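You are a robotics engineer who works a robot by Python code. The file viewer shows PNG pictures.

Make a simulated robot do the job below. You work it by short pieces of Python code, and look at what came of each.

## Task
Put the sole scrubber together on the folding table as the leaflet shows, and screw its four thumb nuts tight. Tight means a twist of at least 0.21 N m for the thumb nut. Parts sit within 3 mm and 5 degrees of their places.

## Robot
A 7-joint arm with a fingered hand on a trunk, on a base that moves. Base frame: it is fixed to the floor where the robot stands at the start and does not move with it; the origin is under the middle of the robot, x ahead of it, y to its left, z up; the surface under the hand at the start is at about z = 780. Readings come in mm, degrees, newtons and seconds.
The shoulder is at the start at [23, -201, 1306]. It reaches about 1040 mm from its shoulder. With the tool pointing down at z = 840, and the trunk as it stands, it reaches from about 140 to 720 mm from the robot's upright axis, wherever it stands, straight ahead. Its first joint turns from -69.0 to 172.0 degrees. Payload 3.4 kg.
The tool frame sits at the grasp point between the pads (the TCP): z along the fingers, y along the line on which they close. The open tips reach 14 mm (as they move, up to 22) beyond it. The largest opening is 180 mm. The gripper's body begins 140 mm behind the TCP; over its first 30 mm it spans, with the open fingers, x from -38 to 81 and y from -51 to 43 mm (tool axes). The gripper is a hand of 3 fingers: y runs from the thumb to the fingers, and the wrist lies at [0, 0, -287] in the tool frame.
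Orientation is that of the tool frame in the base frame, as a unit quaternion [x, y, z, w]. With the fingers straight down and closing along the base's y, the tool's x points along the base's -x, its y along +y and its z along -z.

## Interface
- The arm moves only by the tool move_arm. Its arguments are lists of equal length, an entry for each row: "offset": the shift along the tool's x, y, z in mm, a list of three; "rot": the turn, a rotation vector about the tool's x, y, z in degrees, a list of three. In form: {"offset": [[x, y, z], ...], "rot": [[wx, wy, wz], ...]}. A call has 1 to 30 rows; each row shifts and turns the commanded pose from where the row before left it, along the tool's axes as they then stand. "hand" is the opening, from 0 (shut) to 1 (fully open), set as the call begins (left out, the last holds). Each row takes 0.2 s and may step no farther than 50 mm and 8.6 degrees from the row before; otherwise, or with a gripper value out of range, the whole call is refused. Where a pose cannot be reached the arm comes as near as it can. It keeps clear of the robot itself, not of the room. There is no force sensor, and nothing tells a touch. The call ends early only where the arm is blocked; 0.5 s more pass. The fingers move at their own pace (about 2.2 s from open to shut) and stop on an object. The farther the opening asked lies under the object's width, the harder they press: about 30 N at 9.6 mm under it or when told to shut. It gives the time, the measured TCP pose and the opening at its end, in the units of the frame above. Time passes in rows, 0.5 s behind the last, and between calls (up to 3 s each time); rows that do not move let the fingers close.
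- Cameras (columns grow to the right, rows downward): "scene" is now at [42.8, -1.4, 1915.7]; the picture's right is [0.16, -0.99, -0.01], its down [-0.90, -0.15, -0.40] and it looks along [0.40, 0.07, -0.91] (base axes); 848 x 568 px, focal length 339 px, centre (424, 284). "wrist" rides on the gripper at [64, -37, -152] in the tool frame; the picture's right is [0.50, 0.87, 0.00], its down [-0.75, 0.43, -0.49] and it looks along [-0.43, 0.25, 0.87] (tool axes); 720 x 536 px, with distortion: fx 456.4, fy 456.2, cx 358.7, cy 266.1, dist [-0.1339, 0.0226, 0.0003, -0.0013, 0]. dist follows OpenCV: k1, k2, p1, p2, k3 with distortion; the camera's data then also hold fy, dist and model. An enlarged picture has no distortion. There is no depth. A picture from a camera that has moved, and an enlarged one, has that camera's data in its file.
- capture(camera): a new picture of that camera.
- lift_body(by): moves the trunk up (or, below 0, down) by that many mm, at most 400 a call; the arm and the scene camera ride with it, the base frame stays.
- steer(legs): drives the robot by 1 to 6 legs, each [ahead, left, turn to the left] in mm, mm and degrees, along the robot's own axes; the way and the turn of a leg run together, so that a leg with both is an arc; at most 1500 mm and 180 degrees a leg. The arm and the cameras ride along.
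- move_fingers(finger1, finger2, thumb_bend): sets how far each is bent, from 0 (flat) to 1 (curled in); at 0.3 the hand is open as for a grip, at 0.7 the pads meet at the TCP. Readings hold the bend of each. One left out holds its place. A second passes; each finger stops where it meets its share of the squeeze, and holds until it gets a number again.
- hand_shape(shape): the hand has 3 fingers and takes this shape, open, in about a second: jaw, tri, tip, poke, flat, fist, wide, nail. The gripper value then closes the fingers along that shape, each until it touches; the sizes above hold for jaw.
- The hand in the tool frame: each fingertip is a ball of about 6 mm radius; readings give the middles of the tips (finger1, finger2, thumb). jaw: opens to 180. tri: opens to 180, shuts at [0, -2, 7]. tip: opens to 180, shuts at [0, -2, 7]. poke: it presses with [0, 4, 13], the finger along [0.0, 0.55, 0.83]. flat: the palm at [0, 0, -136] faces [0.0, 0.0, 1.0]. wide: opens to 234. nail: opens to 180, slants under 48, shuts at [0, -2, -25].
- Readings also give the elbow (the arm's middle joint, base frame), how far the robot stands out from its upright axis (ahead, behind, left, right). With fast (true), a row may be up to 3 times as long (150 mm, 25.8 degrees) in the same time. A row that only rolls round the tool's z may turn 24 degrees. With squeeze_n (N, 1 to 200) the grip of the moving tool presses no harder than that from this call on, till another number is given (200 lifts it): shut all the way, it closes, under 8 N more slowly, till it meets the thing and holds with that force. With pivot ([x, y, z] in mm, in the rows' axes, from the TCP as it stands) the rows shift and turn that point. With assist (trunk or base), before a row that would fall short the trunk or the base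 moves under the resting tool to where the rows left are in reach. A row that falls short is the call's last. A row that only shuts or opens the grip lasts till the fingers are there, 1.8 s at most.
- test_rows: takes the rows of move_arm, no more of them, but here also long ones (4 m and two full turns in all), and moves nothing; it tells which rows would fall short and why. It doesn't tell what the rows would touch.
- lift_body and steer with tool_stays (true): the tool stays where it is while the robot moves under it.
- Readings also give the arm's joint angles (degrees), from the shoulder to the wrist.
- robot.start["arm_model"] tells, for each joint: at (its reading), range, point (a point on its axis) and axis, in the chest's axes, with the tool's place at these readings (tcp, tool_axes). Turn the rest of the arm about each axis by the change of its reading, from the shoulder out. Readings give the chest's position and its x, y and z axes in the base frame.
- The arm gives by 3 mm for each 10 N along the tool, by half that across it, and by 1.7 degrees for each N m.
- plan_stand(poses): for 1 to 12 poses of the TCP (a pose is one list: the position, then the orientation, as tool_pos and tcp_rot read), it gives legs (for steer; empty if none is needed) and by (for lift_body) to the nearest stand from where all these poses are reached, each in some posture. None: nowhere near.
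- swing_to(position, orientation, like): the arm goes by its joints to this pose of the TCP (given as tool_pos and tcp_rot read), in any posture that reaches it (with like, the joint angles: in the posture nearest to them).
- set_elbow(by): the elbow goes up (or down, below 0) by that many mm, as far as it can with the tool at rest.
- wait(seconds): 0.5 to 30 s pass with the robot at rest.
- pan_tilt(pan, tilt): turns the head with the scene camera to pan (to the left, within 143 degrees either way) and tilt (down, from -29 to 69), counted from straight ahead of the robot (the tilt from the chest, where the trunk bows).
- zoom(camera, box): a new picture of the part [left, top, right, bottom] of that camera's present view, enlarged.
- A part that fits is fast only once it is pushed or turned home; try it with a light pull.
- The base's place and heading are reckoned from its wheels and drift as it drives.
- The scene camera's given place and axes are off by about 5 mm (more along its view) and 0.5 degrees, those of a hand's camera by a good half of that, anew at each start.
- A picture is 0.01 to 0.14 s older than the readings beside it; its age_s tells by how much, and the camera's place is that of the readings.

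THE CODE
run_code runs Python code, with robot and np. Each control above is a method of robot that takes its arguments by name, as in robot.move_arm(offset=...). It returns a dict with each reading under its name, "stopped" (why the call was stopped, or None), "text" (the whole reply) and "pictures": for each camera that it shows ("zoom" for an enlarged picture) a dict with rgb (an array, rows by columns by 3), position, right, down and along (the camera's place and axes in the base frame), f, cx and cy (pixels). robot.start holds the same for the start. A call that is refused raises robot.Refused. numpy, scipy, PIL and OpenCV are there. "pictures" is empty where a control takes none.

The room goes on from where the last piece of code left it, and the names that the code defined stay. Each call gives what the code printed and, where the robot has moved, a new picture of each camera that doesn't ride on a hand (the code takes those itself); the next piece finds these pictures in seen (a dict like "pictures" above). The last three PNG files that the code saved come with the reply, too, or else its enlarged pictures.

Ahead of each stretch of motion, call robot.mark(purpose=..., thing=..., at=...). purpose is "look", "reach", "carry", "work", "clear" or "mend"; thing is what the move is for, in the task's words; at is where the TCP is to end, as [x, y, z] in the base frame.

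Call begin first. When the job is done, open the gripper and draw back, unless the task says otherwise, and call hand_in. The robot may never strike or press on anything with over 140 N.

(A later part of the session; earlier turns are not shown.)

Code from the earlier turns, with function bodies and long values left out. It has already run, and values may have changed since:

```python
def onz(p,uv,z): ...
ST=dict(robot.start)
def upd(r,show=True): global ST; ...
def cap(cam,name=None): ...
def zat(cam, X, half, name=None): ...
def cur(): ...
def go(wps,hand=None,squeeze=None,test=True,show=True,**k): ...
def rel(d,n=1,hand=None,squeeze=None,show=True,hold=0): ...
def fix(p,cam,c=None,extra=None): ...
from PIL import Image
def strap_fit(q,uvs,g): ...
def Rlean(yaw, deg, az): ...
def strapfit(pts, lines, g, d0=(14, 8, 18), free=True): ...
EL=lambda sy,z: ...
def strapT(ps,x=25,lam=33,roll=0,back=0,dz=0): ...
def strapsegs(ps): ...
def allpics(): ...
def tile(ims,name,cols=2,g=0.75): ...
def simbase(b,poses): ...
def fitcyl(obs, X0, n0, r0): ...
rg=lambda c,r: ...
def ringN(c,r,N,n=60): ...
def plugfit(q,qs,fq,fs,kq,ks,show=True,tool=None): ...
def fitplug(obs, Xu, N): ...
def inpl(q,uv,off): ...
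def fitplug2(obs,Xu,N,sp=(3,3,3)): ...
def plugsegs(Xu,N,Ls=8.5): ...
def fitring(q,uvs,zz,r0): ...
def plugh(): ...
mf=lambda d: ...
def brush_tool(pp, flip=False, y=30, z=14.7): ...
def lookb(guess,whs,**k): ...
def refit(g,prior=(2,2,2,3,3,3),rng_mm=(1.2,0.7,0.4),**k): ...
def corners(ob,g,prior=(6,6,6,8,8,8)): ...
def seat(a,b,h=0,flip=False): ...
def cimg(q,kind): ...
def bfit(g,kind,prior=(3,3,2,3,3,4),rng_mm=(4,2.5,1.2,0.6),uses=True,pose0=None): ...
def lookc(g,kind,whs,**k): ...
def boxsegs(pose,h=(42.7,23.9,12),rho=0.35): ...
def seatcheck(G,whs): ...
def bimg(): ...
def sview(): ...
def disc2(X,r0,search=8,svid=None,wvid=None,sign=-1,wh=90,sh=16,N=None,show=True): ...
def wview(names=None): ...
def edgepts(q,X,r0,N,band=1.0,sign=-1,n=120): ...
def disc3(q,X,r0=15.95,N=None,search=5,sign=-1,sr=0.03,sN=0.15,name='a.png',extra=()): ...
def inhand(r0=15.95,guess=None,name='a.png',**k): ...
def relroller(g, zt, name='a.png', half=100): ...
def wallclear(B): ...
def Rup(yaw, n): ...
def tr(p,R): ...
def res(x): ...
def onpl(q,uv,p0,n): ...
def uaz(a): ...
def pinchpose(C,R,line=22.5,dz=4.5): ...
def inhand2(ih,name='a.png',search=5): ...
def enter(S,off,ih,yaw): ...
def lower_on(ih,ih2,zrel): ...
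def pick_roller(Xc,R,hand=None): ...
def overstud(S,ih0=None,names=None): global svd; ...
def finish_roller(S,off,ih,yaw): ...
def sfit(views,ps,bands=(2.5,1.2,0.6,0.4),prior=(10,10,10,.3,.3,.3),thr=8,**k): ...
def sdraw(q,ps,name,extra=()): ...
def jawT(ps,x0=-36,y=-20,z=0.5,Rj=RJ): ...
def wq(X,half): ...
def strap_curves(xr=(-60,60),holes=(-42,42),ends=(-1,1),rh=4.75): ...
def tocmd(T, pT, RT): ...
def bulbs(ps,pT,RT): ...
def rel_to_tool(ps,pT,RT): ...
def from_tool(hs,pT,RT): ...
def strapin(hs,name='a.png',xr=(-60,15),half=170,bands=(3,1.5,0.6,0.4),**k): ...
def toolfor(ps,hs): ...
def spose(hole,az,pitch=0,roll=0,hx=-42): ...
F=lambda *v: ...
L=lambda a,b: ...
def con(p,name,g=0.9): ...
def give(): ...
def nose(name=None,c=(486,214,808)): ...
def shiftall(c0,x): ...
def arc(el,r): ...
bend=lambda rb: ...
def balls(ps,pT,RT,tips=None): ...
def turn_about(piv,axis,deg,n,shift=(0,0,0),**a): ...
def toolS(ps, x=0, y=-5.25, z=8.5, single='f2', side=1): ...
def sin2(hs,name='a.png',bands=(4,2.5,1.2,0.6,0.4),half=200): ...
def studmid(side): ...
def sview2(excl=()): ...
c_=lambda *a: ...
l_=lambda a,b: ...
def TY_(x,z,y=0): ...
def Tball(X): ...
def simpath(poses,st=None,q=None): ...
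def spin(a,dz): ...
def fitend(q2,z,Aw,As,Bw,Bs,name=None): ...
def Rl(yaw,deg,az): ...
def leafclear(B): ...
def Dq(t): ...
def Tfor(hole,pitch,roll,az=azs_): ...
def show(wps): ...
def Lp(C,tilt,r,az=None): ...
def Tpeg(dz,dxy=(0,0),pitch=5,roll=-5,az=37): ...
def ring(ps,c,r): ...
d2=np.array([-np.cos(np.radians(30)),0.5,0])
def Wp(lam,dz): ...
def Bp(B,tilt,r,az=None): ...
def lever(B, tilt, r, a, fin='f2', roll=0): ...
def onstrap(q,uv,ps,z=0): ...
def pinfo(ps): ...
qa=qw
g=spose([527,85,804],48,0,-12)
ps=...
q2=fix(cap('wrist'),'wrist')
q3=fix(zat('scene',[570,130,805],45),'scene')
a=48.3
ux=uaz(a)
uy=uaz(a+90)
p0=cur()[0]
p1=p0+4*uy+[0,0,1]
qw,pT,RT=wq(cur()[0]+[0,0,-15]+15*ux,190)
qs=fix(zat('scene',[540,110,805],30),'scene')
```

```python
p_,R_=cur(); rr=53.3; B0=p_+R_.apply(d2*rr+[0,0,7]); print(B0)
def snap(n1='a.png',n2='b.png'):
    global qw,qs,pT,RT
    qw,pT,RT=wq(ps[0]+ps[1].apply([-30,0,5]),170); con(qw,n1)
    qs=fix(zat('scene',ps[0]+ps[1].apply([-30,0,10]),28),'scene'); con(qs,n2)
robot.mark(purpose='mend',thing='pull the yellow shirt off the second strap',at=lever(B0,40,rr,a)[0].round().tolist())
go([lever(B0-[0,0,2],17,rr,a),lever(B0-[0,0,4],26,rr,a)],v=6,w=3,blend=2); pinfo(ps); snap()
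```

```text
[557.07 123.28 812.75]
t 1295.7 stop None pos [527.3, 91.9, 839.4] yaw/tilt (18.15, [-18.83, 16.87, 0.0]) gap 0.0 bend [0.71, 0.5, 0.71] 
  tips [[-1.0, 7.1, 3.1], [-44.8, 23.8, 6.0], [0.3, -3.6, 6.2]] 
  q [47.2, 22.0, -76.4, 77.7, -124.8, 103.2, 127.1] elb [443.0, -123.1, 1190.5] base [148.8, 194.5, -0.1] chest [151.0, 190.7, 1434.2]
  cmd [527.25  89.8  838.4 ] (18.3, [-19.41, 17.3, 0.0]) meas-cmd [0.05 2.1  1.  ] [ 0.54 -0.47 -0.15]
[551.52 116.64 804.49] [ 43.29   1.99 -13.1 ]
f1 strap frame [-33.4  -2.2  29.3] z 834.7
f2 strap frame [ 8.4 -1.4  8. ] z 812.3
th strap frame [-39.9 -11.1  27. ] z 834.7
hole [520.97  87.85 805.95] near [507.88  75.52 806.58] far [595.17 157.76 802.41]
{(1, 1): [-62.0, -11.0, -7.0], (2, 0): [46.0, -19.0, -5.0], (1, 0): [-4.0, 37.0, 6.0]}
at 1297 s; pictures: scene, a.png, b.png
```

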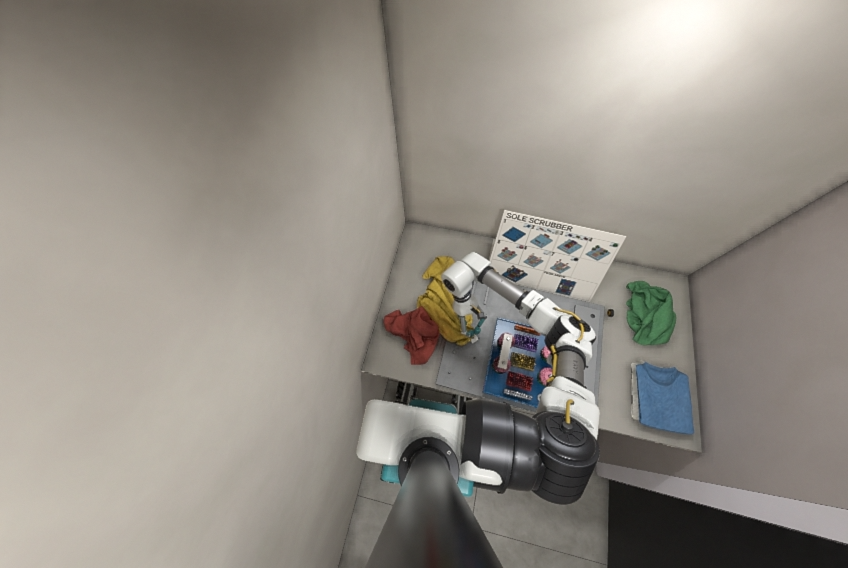

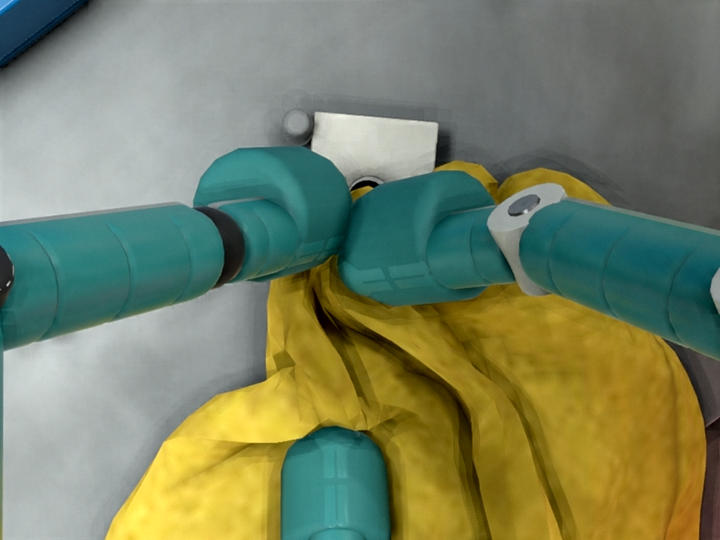

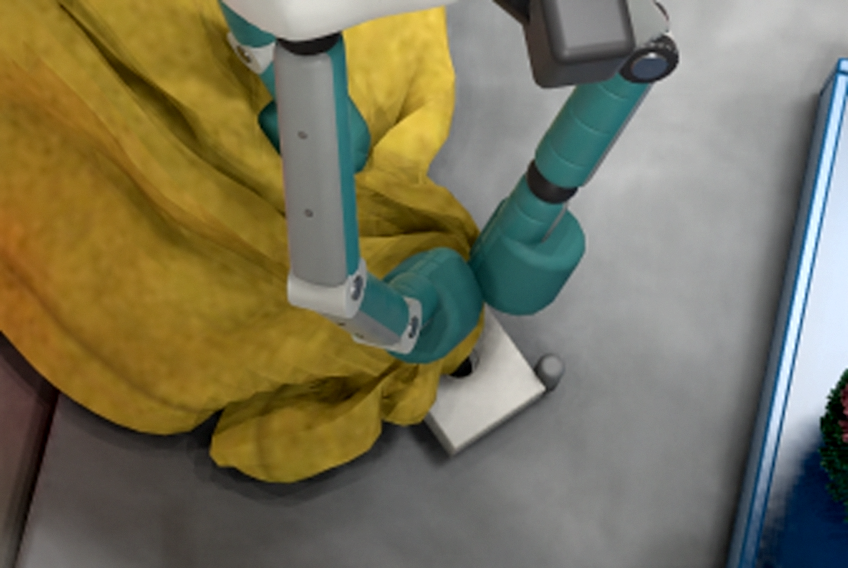

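```python
qa=qw
ps=strapfit([(qa,c_(-60,-14,0),(315,112),1.5),(qa,c_(-60,14,0),(438,122),1.5),(qs,c_(-60,-14,0),(546,388),3),(qs,c_(-60,14,0),(451,452),3),(qs,c_(-42,0,0),(461,360),6)],
 [(qa,l_((-60,-14,0),(60,-14,0)),(311,147),1.5),(qa,l_((-60,14,0),(60,14,0)),(435,166),1.5),(qs,l_((-60,-14,0),(60,-14,0)),(490,311),3),(qs,l_((-60,14,0),(60,14,0)),(428,418),3)],ps,free=False)
pinfo(ps); sdraw(qw,ps,'a.png'); sdraw(qs,ps,'b.png')
```

```text
res [ 0.1 -0.1 -0.2  0.1 -0.3  0.2  0.9 -0.2 -0.7 -0.2  1.  -0.3 -0.  -0.6  0.   0.   0. ] d [14.  8. 18.]
[545.16 115.49 805.27] [43.45 -6.1  -1.7 ]
f1 strap frame [-23.7   0.1  32.2] z 834.7
f2 strap frame [14.8 -3.2  5.4] z 812.3
th strap frame [-30.1  -9.1  32.5] z 834.7
hole [514.84  86.77 800.81] near [501.85  74.46 798.9 ] far [588.48 156.51 811.64]
{(1, 1): [-56.0, -16.0, 2.0], (2, 0): [50.0, -23.0, -9.0], (1, 0): [1.0, 34.0, -2.0]}
at 1297 s; pictures: a.png, b.png
```

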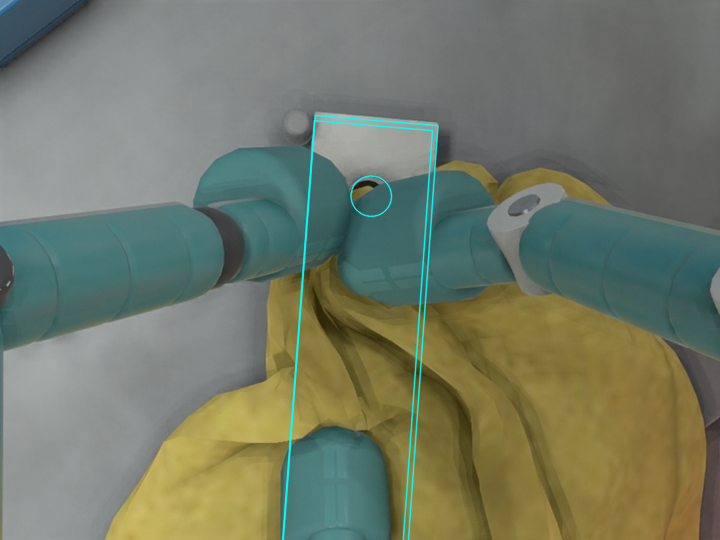

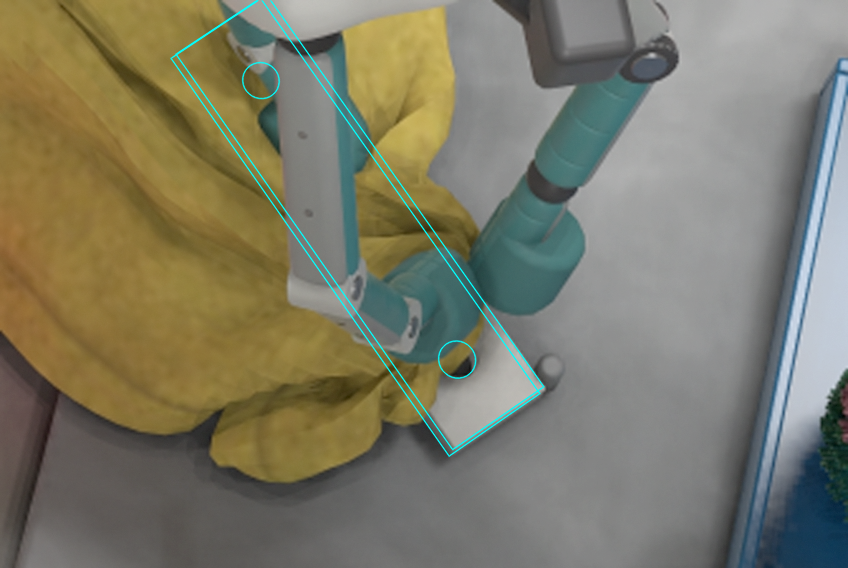

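```python
B1=B0-[0,0,7]+1.5*uy
go([lever(B0-[0,0,5.5]+uy,34,rr,a),lever(B1,42,rr,a)],v=6,w=3,blend=2); pinfo(ps); snap()
```

```text
t 1300.4 stop None pos [533.4, 99.4, 847.2] yaw/tilt (18.1, [-30.99, 27.7, 0.0]) gap 0.0 bend [0.72, 0.52, 0.71] 
  tips [[-1.8, 6.1, 2.2], [-41.2, 21.5, 5.9], [0.3, -3.6, 6.2]] 
  q [55.2, 8.4, -90.0, 53.6, -114.3, 107.9, 122.9] elb [487.2, -28.6, 1219.2] base [148.8, 194.5, -0.1] chest [151.0, 191.7, 1437.2]
  cmd [532.72  98.2  846.61] (18.3, [-31.36, 27.94, 0.0]) meas-cmd [0.68 1.2  0.59] [ 0.28 -0.35 -0.17]
[545.16 115.49 805.27] [43.45 -6.1  -1.7 ]
f1 strap frame [-13.9  -0.2  38.9] z 842.5
f2 strap frame [11.9 -3.3  5.4] z 812.0
th strap frame [-20.7  -8.2  40.9] z 843.9
hole [514.84  86.77 800.81] near [501.85  74.46 798.9 ] far [588.48 156.51 811.64]
{(1, 1): [-56.0, -16.0, 2.0], (2, 0): [50.0, -23.0, -9.0], (1, 0): [1.0, 34.0, -2.0]}
at 1302 s; pictures: scene, a.png, b.png
```

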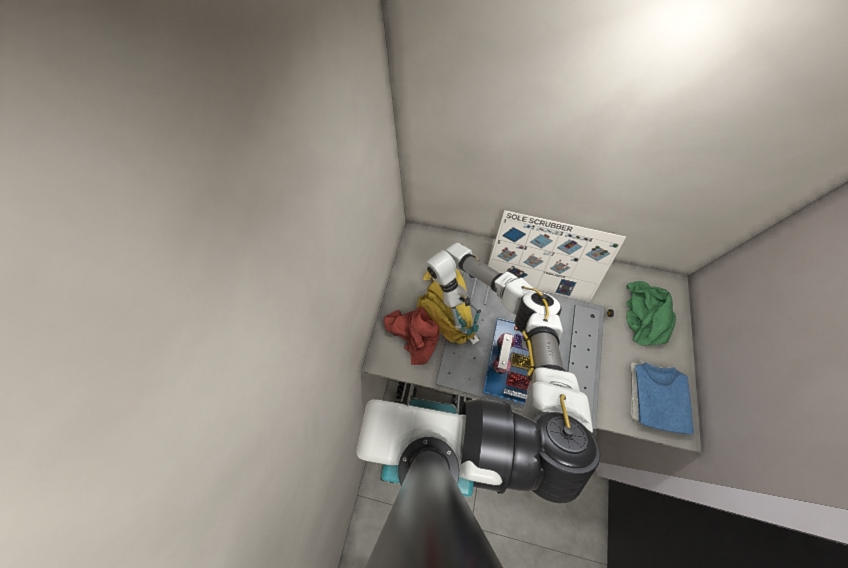

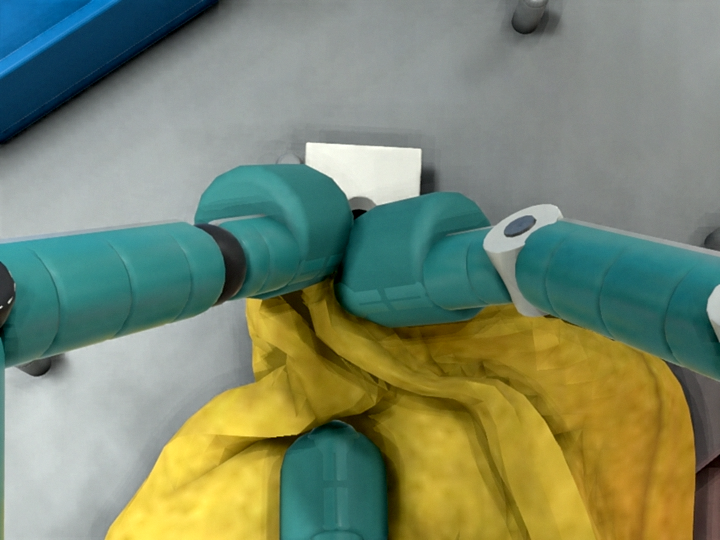

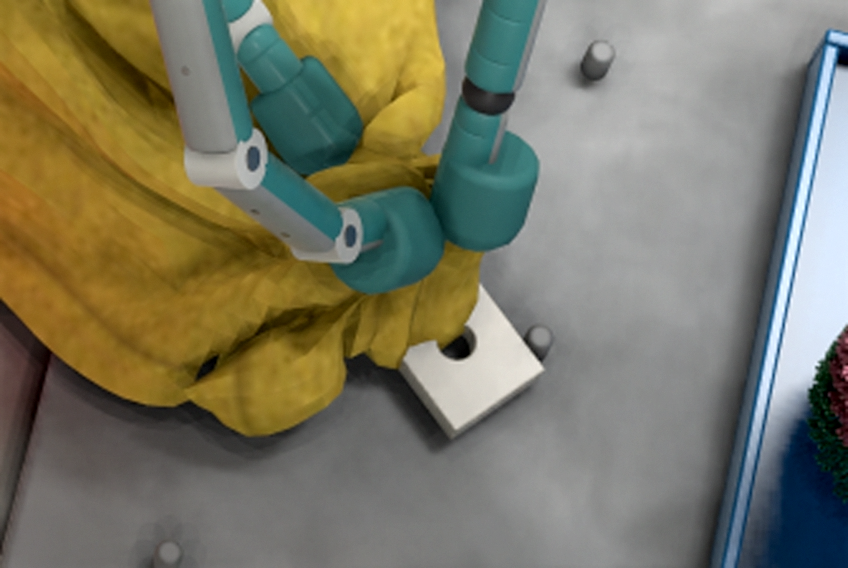

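```python
q1=robot.zoom(camera='wrist',box=[320,190,440,280])['pictures']['zoom']; con(q1,'a.png',0.7)
q2=zat('scene',[532,100,825],14); con(q2,'b.png',0.8)
```

```text
at 1302 s; pictures: a.png, b.png
```

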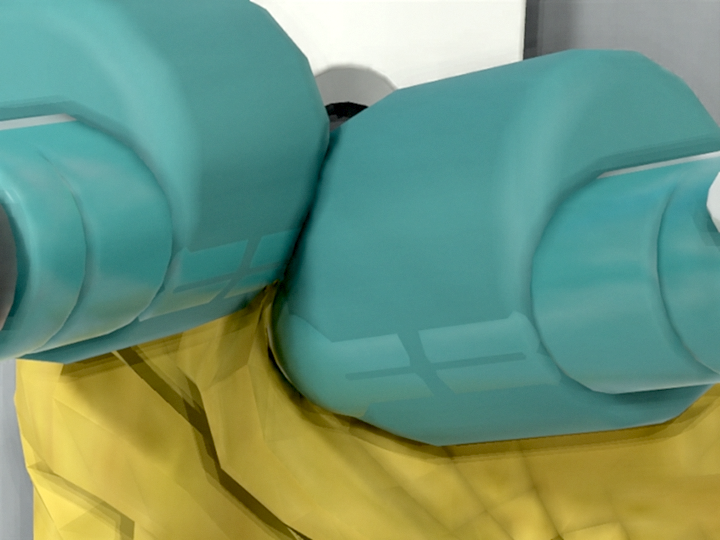

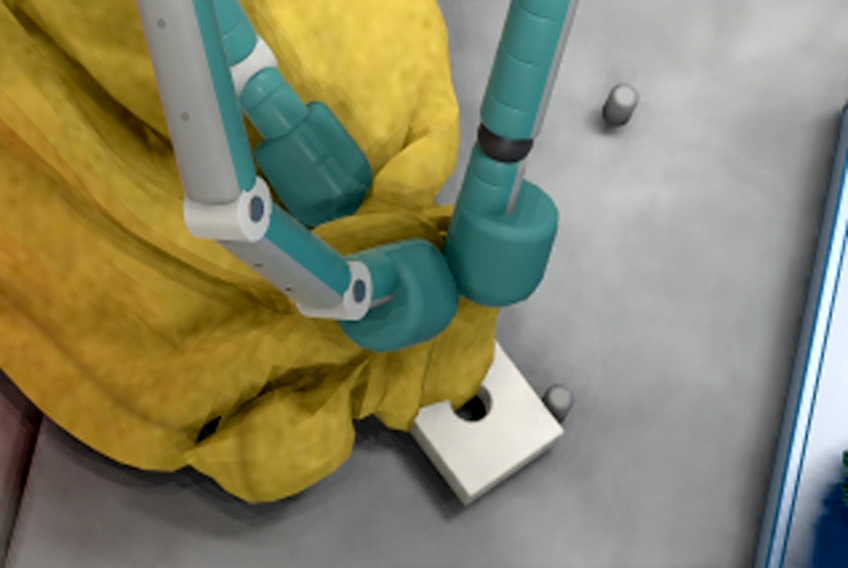

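```python
qa=qw; q2f=fix(q2,'scene')
ps2=strapfit([(qa,c_(-60,-14,0),(306,142),1.5),(qa,c_(-60,14,0),(421,148),1.5),(q2f,c_(-60,-14,0),(564,432),3),(q2f,c_(-60,14,0),(467,499),3),(q2f,c_(-42,0,0),(472,402),4)],
 [(qa,l_((-60,-14,0),(60,-14,0)),(305,165),1.5),(qa,l_((-60,14,0),(60,14,0)),(420,194),1.5),(q2f,l_((-60,-14,0),(60,-14,0)),(497,342),3),(q2f,l_((-60,14,0),(60,14,0)),(417,424),3)],ps,free=False)
pinfo(ps2)
```

```text
res [ 0.   0.2  0.7  0.2  0.3  0.2  1.  -0.1 -0.2  0.  -0.5  0.1 -0.3  0.4  0.   0.   0. ] d [14.  8. 18.]
[542.14 113.1  805.07] [43.81 -2.57  1.55]
f1 strap frame [-12.4   1.7  38. ] z 842.5
f2 strap frame [15.4 -3.4  6.3] z 812.0
th strap frame [-19.4  -6.1  39.9] z 843.9
hole [511.86  84.06 803.19] near [498.89  71.61 802.38] far [585.4  154.6  807.77]
{(1, 1): [-53.0, -16.0, -0.0], (2, 0): [54.0, -24.0, -5.0], (1, 0): [5.0, 33.0, -4.0]}
at 1302 s; pictures: none, as the robot has not moved
```

```python
ps=ps2
dn=cur()[1].apply(d2); print(dn)
r=upd(robot.move_fingers(finger2=0.44),False); print(ST['bend'],give())
rel(-dn*7,2,show=False); print(ST['bend'],give())
r=upd(robot.move_fingers(finger2=0.405),False); print(ST['bend'],give())
rel(-dn*8,2,show=False); print(ST['bend'],give(),ST['fingertips'])
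pinfo(ps); snap()
```

```text
[ 0.49  0.55 -0.67]
[0.72, 0.52, 0.71] [0.68 0.3  2.19]
[0.72, 0.49, 0.71] [-0.16  0.59  2.  ]
[0.72, 0.49, 0.71] [-0.46  0.29  2.4 ]
[0.72, 0.47, 0.71] [0.1  1.23 1.15] [[-2.9, 7.2, 2.2], [-52.2, 27.5, 7.2], [-0.2, -3.1, 5.5]]
[542.14 113.1  805.07] [43.81 -2.57  1.55]
f1 strap frame [-22.4   2.   48. ] z 852.1
f2 strap frame [12.6 -3.4  7.9] z 813.5
th strap frame [-29.5  -6.1  51.1] z 854.6
hole [511.86  84.06 803.19] near [498.89  71.61 802.38] far [585.4  154.6  807.77]
{(1, 1): [-53.0, -16.0, -0.0], (2, 0): [54.0, -24.0, -5.0], (1, 0): [5.0, 33.0, -4.0]}
at 1307 s; pictures: scene, a.png, b.png
```

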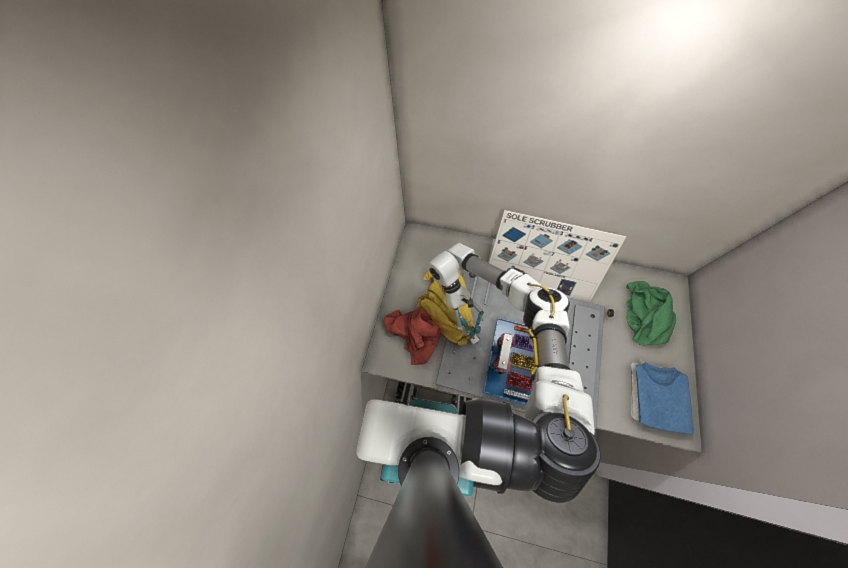

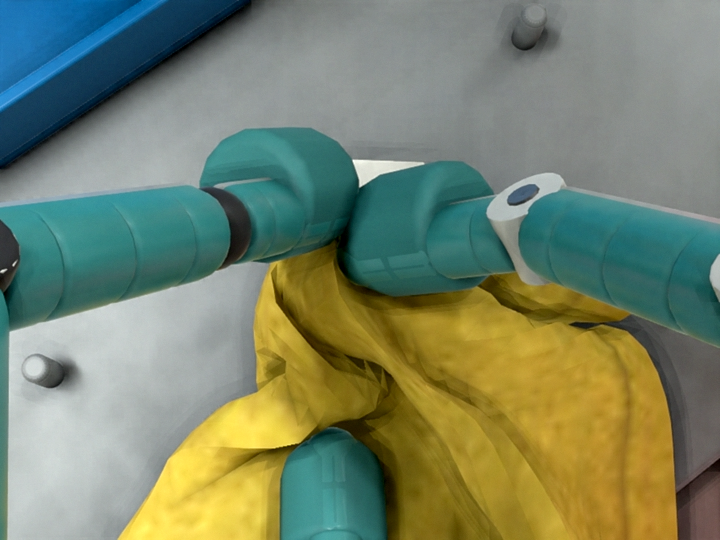

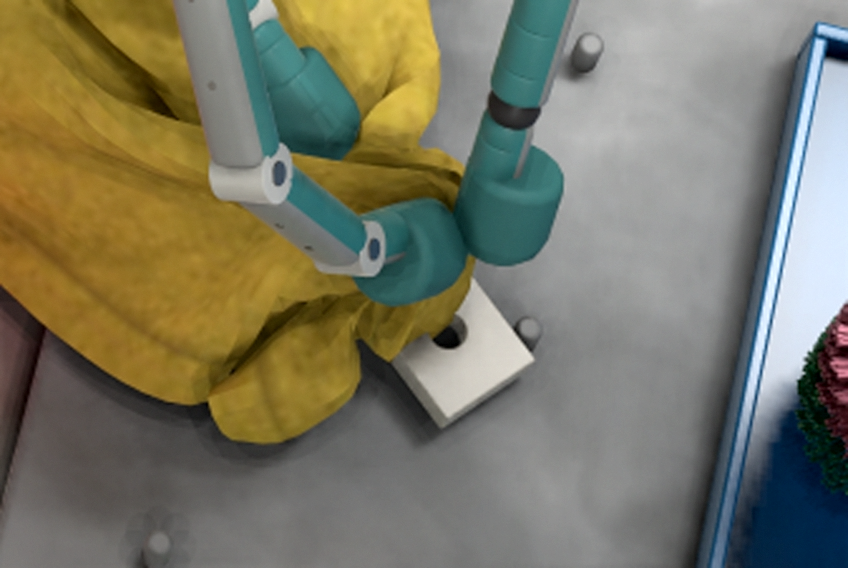

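```python
rel([0,0,0],1,squeeze=200,show=False)
r=upd(robot.move_fingers(finger2=0.37),False); print(ST['bend'],give())
rel(-dn*8,2,show=False); print(ST['bend'],give())
r=upd(robot.move_fingers(finger2=0.335),False); print(ST['bend'],give())
rel(-dn*8,2,show=False); print(ST['bend'],give(),ST['fingertips'])
pinfo(ps); snap()
```

```text
[0.72, 0.46, 0.71] [-0.    1.03  1.45]
[0.72, 0.44, 0.71] [0.55 0.77 1.5 ]
[0.72, 0.44, 0.71] [1.95 1.07 2.  ]
[0.72, 0.35, 0.71] [ 0.61 -0.7   0.14] [[-4.1, 6.8, 2.1], [-74.7, 41.0, 8.4], [-0.2, -3.1, 5.5]]
[542.14 113.1  805.07] [43.81 -2.57  1.55]
f1 strap frame [-34.1  -1.3  57.9] z 861.3
f2 strap frame [17.6 -4.6 -1.4] z 804.4
th strap frame [-41.9  -8.4  61.4] z 864.3
hole [511.86  84.06 803.19] near [498.89  71.61 802.38] far [585.4  154.6  807.77]
{(1, 1): [-53.0, -16.0, -0.0], (2, 0): [54.0, -24.0, -5.0], (1, 0): [5.0, 33.0, -4.0]}
at 1312 s; pictures: scene, a.png, b.png
```

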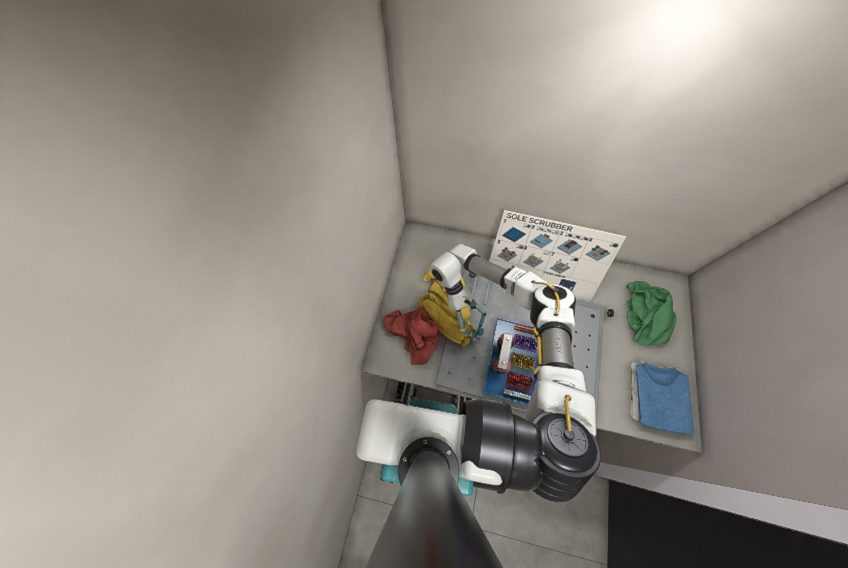

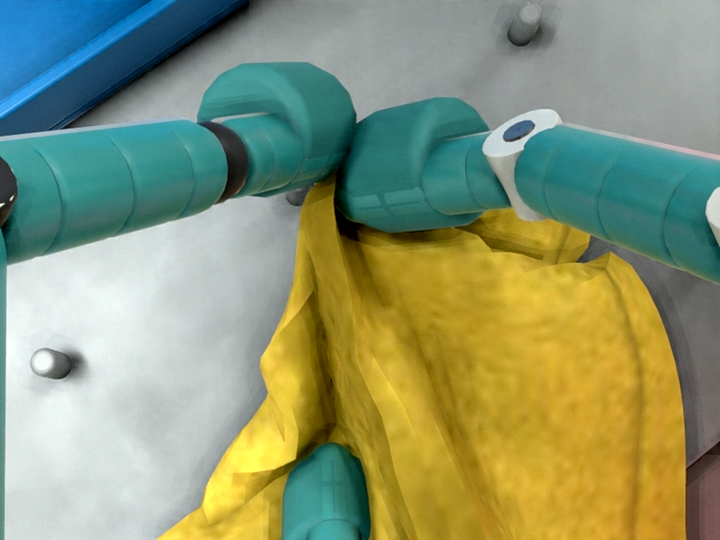

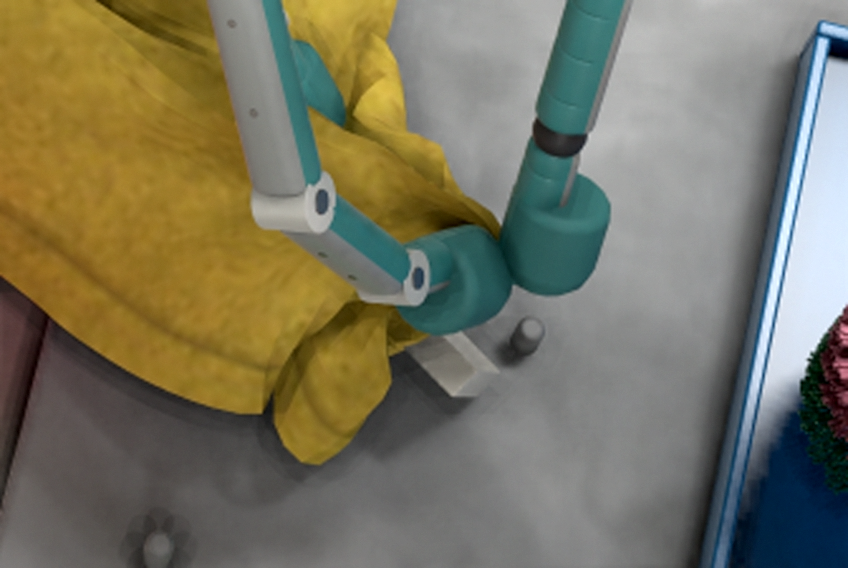

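```python
q2=fix(zat('scene',[510,90,815],14),'scene'); con(q2,'b.png',0.7)
w=cap('wrist'); con(w,'w.png',0.8)
```

```text
at 1312 s; pictures: b.png, w.png
```

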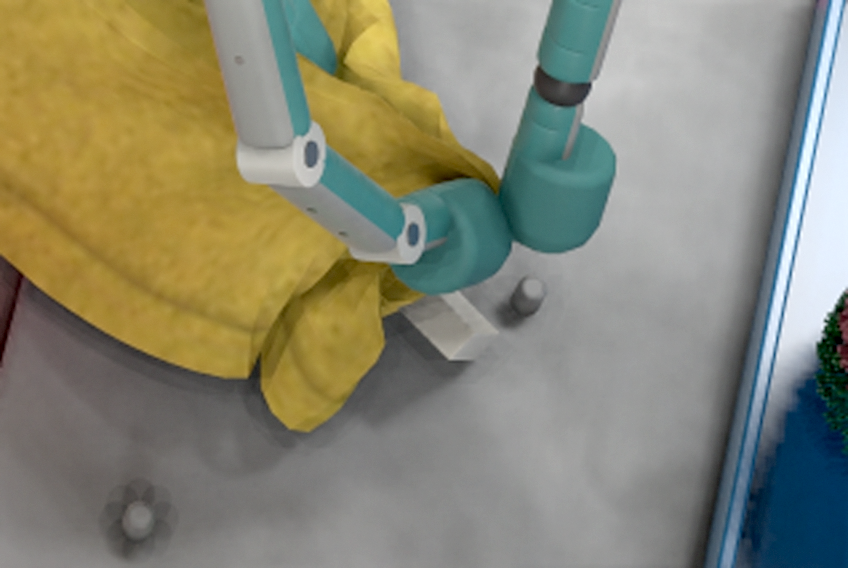

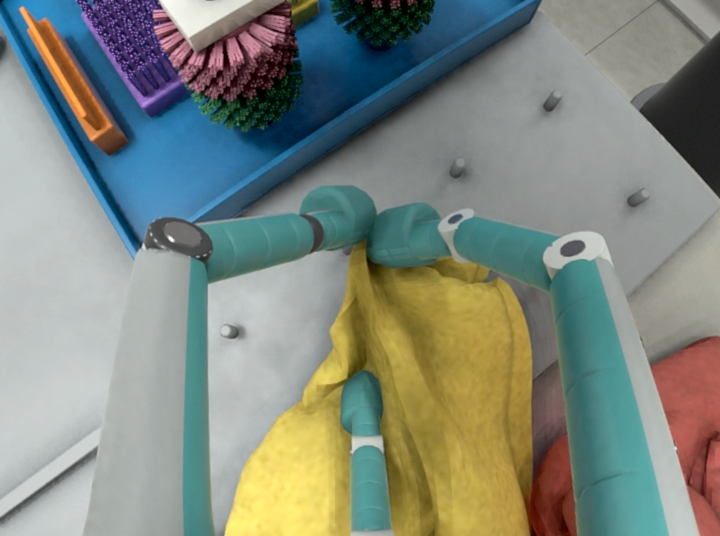

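```python
robot.mark(purpose='mend',thing='second strap caught in the yellow shirt',at=[560,130,985])
simpath([((530,95,910),Rl(25,15,a)),((560,130,985),Rl(60,45,280))])
go([((530,95,910),Rl(25,15,a)),((560,130,985),Rl(60,45,280))],v=18,w=6,blend=20)
w=cap('wrist'); con(w,'w.png',0.8)
qs=fix(zat('scene',[560,130,900],45),'scene'); con(qs,'b.png',0.8)
```

```text
[530  95 910] (25.0, [-11.2, 9.98, 0.0]) [  64.   32.  -93.   95. -109.   89.  131.] 0.0 {'right': (478, 'elbow'), 'left': (256, 'wrist'), 'far': (281, 'wrist'), 'table': (241, 'hand')}
[560 130 985] (60.0, [44.32, 7.81, 0.0]) [ 46.  57. -76.  96. -68.  54.  47.] 0.0 {'right': (335, 'elbow'), 'left': (398, 'hand'), 'far': (295, 'wrist'), 'table': (233, 'cam')}
t 1315.9 stop None pos [561.0, 130.1, 983.8] yaw/tilt (59.84, [44.3, 7.86, 0.0]) gap 0.0 bend [0.73, 0.33, 0.71] 
  tips [[-5.4, 6.1, 0.9], [-78.0, 44.5, 7.1], [-0.2, -3.1, 5.5]] 
  q [46.0, 56.3, -75.8, 96.5, -69.1, 53.8, 48.4] elb [349.1, -309.4, 1280.2] base [148.7, 194.5, -0.1] chest [150.7, 186.8, 1437.1]
  cmd [560. 130. 985.] (60.0, [44.32, 7.81, 0.0]) meas-cmd [ 1.   0.1 -1.2] [-0.03  0.15 -0.09]
at 1316 s; pictures: scene, w.png, b.png
```

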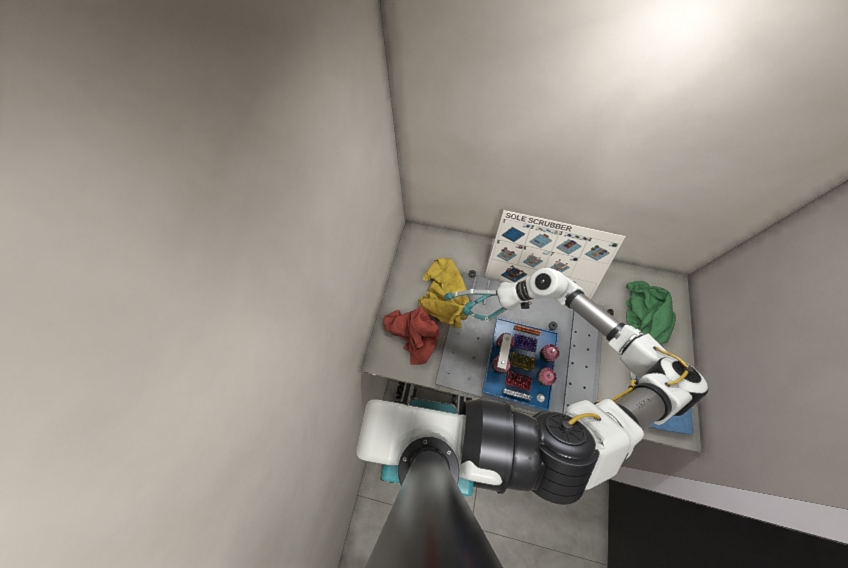

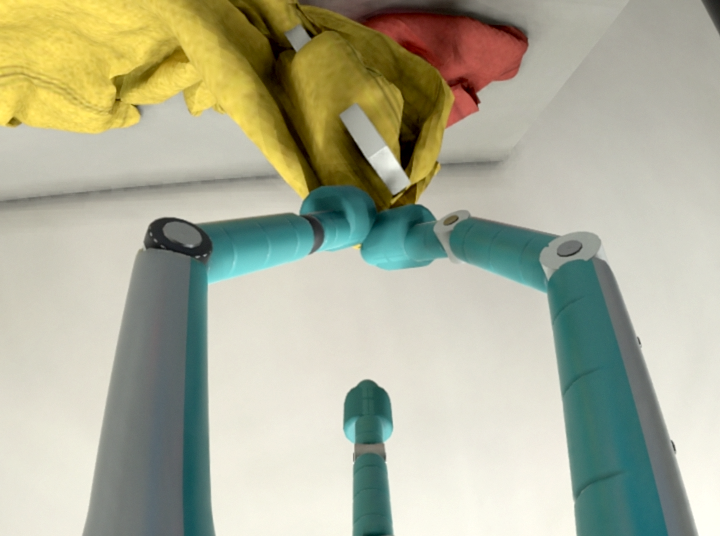

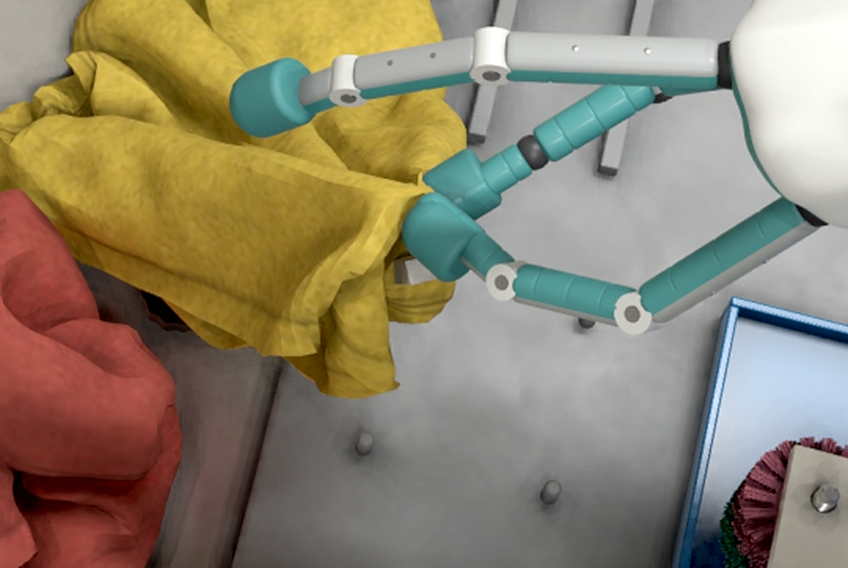

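```python
q1=robot.zoom(camera='wrist',box=[210,0,490,210])['pictures']['zoom']; 
def conr(q,name,g=0.7):
    f=q['rgb'].astype(float); lo,hi=np.percentile(f,[1,99.7]); Image.fromarray((np.clip((f-lo)/(hi-lo),0,1)**g*255).astype(np.uint8)[::-1,::-1]).save(name)
conr(q1,'a.png')
q2=robot.zoom(camera='wrist',box=[250,0,350,75])['pictures']['zoom']; conr(q2,'b.png',0.6)
q3=robot.zoom(camera='wrist',box=[310,85,470,205])['pictures']['zoom']; conr(q3,'w.png',0.7)
```

```text
at 1316 s; pictures: a.png, b.png, w.png
```

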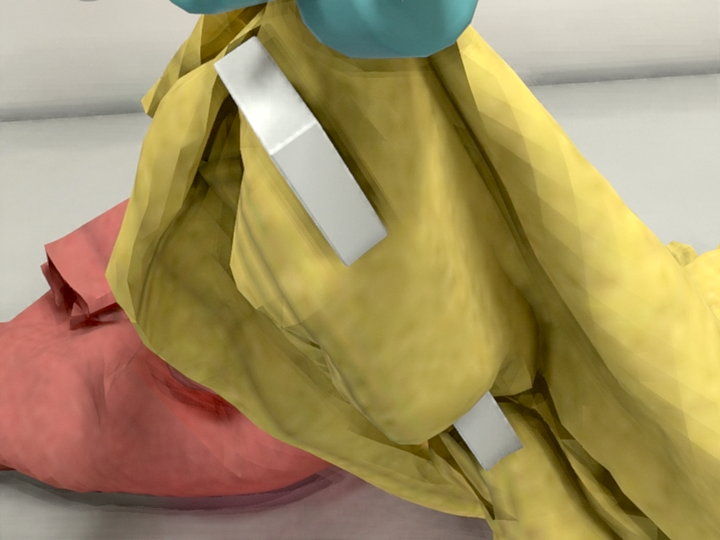

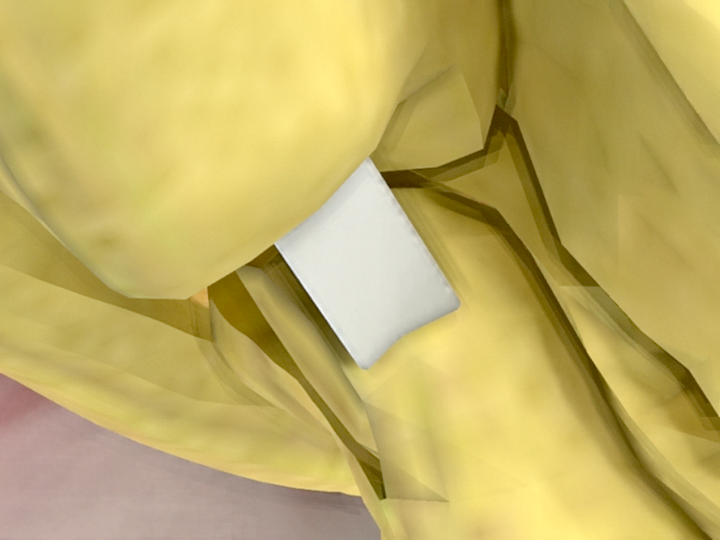

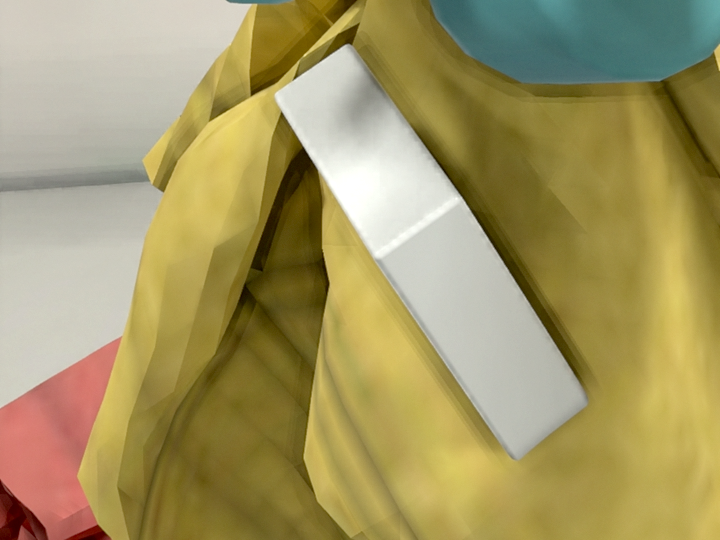

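```python
F=lambda x,y:(719-x,539-y)
qa=fix(q3,'wrist'); qb=fix(q2,'wrist')
g=spose([565,150,935],70,50,90)
ps=strapfit([(qa,c_(-60,-14,0),F(461,200),1.5),(qa,c_(-60,-14,-8),F(378,260),1.5),(qa,c_(-60,14,0),F(349,44),1.5),(qa,c_(-60,14,-8),F(277,95),1.5)],
 [(qa,l_((-60,-14,0),(60,-14,0)),F(587,403),1.5),(qa,l_((-60,-14,-8),(60,-14,-8)),F(514,459),1.5),(qb,l_((-60,-14,0),(60,-14,0)),F(371,158),2),(qb,l_((-60,-14,0),(60,-14,0)),F(458,300),2),(qb,l_((-60,-14,-8),(60,-14,-8)),F(275,246),2),(qb,l_((-60,-14,-8),(60,-14,-8)),F(360,364),2)],g,free=False)
pinfo(ps); print(ps[1].as_matrix().round(2))
sdraw(fix(q1,'wrist'),ps,'a.png'); Image.open('a.png').rotate(180).save('a.png')
qs=fix(zat('scene',[620,230,850],75),'scene'); sdraw(qs,ps,'b.png')
```

```text
res [ 0.1 -0.5  0.3  0.3 -0.2 -0.5  0.3  0.4  1.7 -0.2 -1.2  0.3  1.3 -0.6  0.   0.   0. ] d [14.  8. 18.]
[570.25 134.53 909.52] [40.86 67.76 17.04]
f1 strap frame [-76.3  15.1  19.4] z 988.9
f2 strap frame [-107.2   75.1   66.6] z 1041.2
th strap frame [-66.4   9.4  18.2] z 978.6
hole [558.23 124.13 948.4 ] near [553.07 119.67 965.06] far [587.43 149.39 853.99]
{(1, 1): [67.0, -51.0, -111.0], (2, 0): [107.0, -25.0, -15.0], (1, 0): [87.0, 14.0, -78.0]}
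[[ 0.29 -0.42  0.86]
 [ 0.25  0.9   0.36]
 [-0.93  0.11  0.36]]
at 1316 s; pictures: a.png, b.png
```

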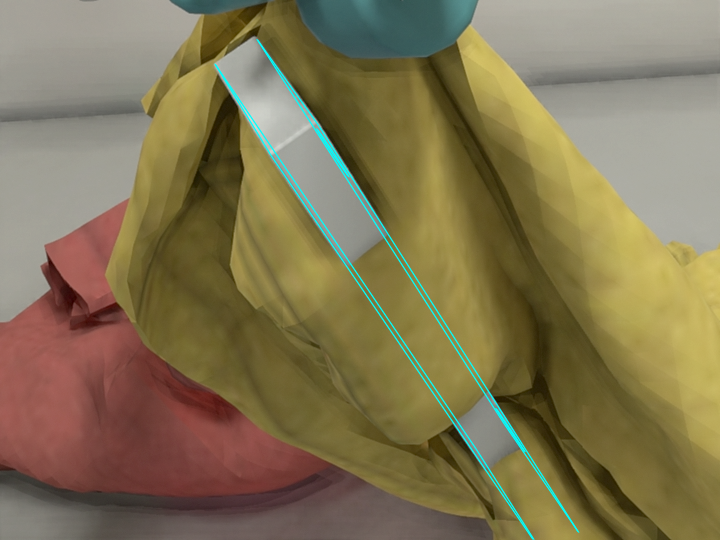

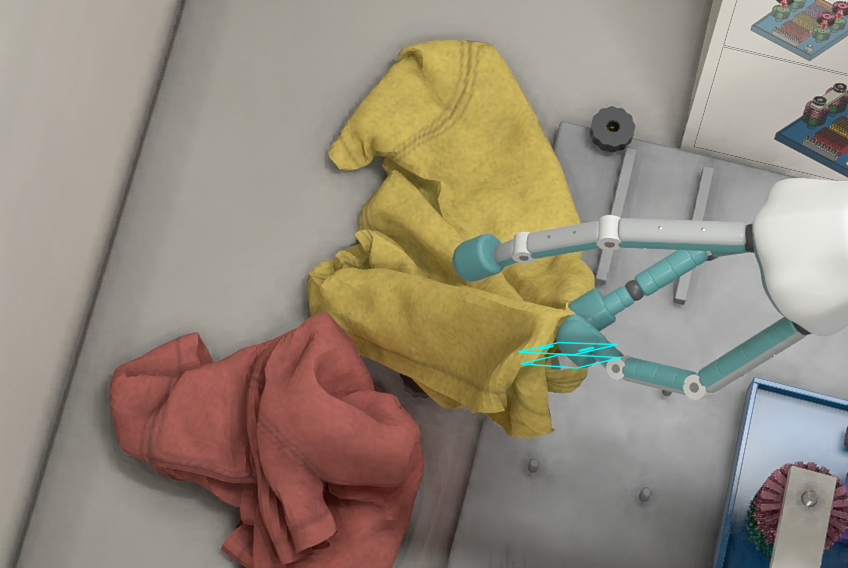

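```python
robot.mark(purpose='mend',thing='second strap caught in the yellow shirt',at=[715,290,905])
wp=[((620,160,1000),Rl(55,45,280)),((715,195,990),Rl(50,45,280)),((725,205,945),Rl(50,42,280)),((720,255,930),Rl(50,38,280)),((712,290,908),Rl(50,34,280))]
simpath(wp)
go(wp,v=20,w=6,blend=15)
w=cap('wrist'); conr(w,'w.png',0.8)
qs=fix(zat('scene',[710,260,850],55),'scene'); con(qs,'b.png',0.8)
```

```text
[ 620  160 1000] (55.0, [44.32, 7.81, 0.0]) [ 51.  49. -76.  87. -68.  58.  54.] 0.3 {'right': (375, 'elbow'), 'left': (364, 'hand'), 'far': (235, 'wrist'), 'table': (250, 'cam')}
[715 195 990] (50.0, [44.32, 7.81, 0.0]) [ 57.  34. -76.  64. -65.  64.  52.] 0.0 {'right': (458, 'elbow'), 'left': (323, 'hand'), 'far': (150, 'wrist'), 'table': (241, 'cam')}
[725 205 945] (50.0, [41.36, 7.29, 0.0]) [ 56.  30. -78.  58. -67.  62.  50.] 0.2 {'right': (487, 'elbow'), 'left': (306, 'hand'), 'far': (145, 'wrist'), 'table': (205, 'cam')}
[720 255 930] (50.0, [37.42, 6.6, 0.0]) [ 58.  24. -82.  57. -72.  59.  57.] 0.2 {'right': (521, 'elbow'), 'left': (248, 'hand'), 'far': (148, 'wrist'), 'table': (201, 'cam')}
[712 290 908] (50.0, [33.48, 5.9, 0.0]) [ 59.  20. -85.  56. -76.  56.  63.] 0.1 {'right': (553, 'elbow'), 'left': (204, 'hand'), 'far': (155, 'wrist'), 'table': (190, 'cam')}
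t 1321.2 stop None pos [712.3, 289.2, 907.8] yaw/tilt (50.02, [33.63, 6.06, 0.0]) gap 0.0 bend [0.73, 0.33, 0.71] 
  tips [[-5.4, 6.1, 0.9], [-78.0, 44.5, 7.1], [-0.2, -3.1, 5.5]] 
  q [59.5, 19.7, -86.1, 56.8, -75.7, 56.0, 63.4] elb [493.0, -103.3, 1251.2] base [148.8, 194.5, -0.1] chest [150.6, 189.5, 1434.6]
  cmd [712. 290. 908.] (50.0, [33.48, 5.9, 0.0]) meas-cmd [ 0.3 -0.8 -0.2] [0.15 0.14 0.05]
at 1322 s; pictures: scene, w.png, b.png
```

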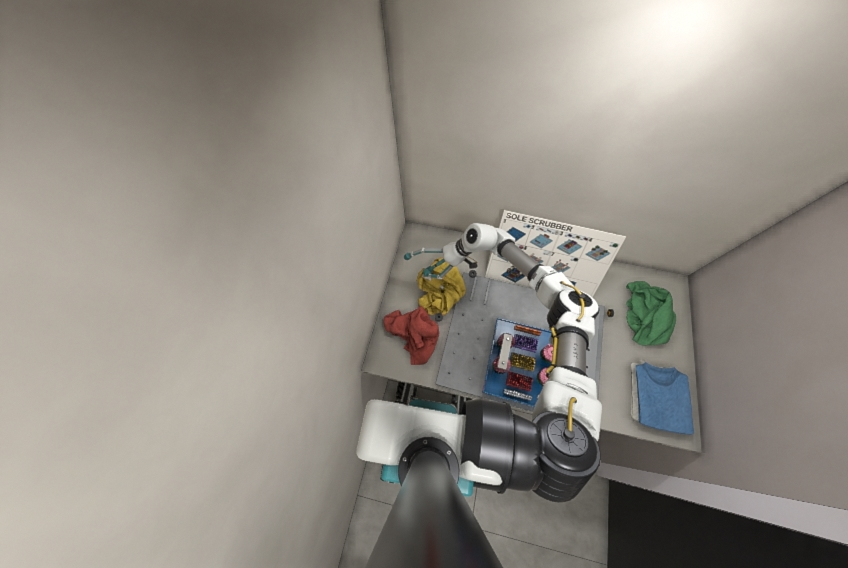

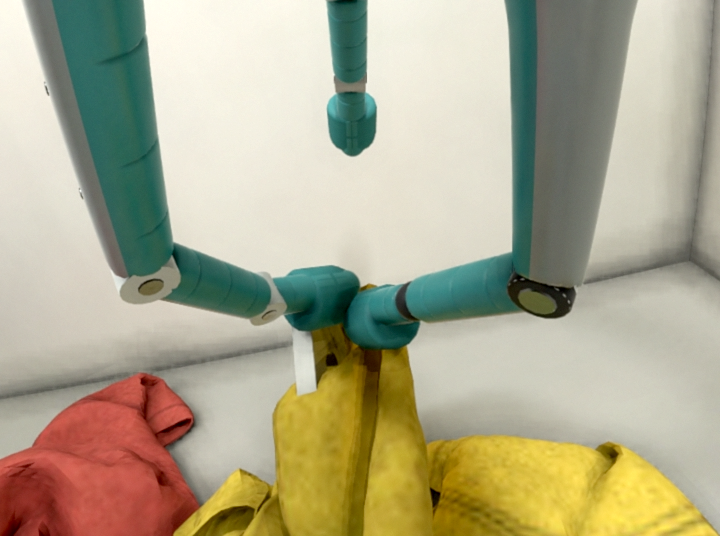

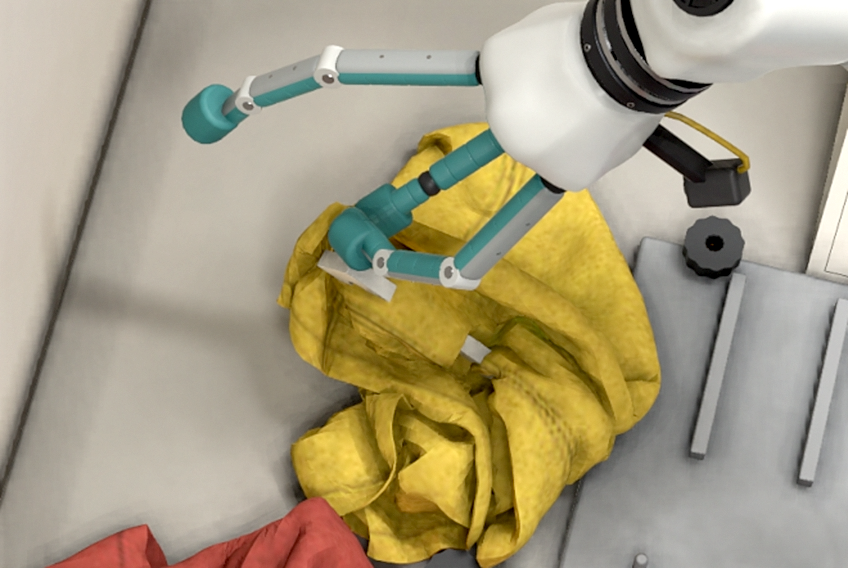

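```python
X=onz(qs,(470,345),830); print(X)
q2=fix(zat('scene',X,16),'scene'); con(q2,'b.png',0.7)
q3=fix(zat('scene',onz(qs,(400,310),850),28),'scene'); con(q3,'a.png',0.7)
```

```text
[689.29 232.86 830.  ]
at 1322 s; pictures: b.png, a.png
```

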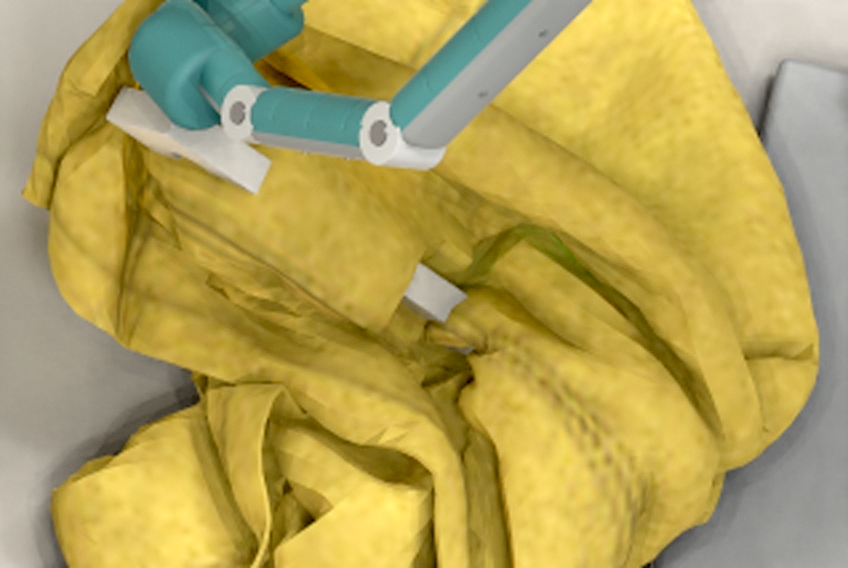

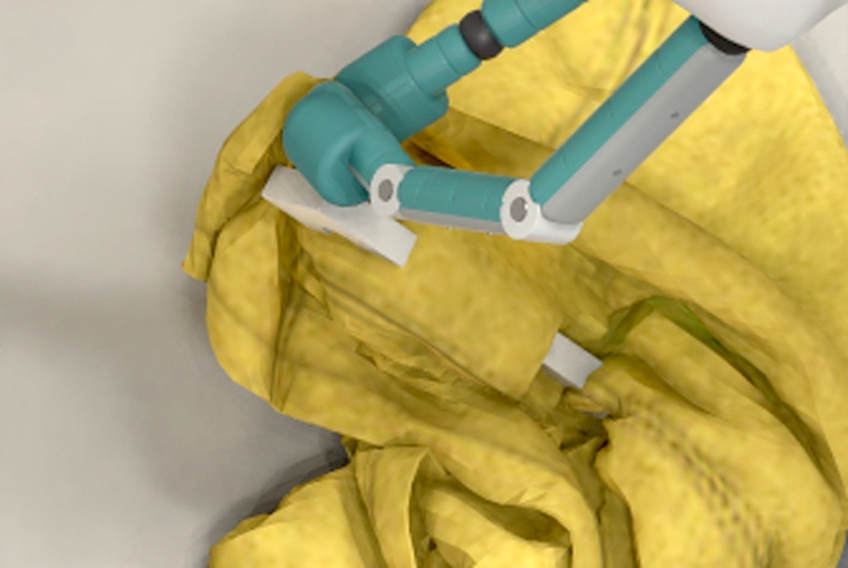

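```python
z=robot.zoom(camera='wrist',box=[330,100,490,220])['pictures']['zoom']; qa=fix(z,'wrist'); conr(qa,'w.png',0.7)
```

```text
at 1322 s; pictures: w.png
```

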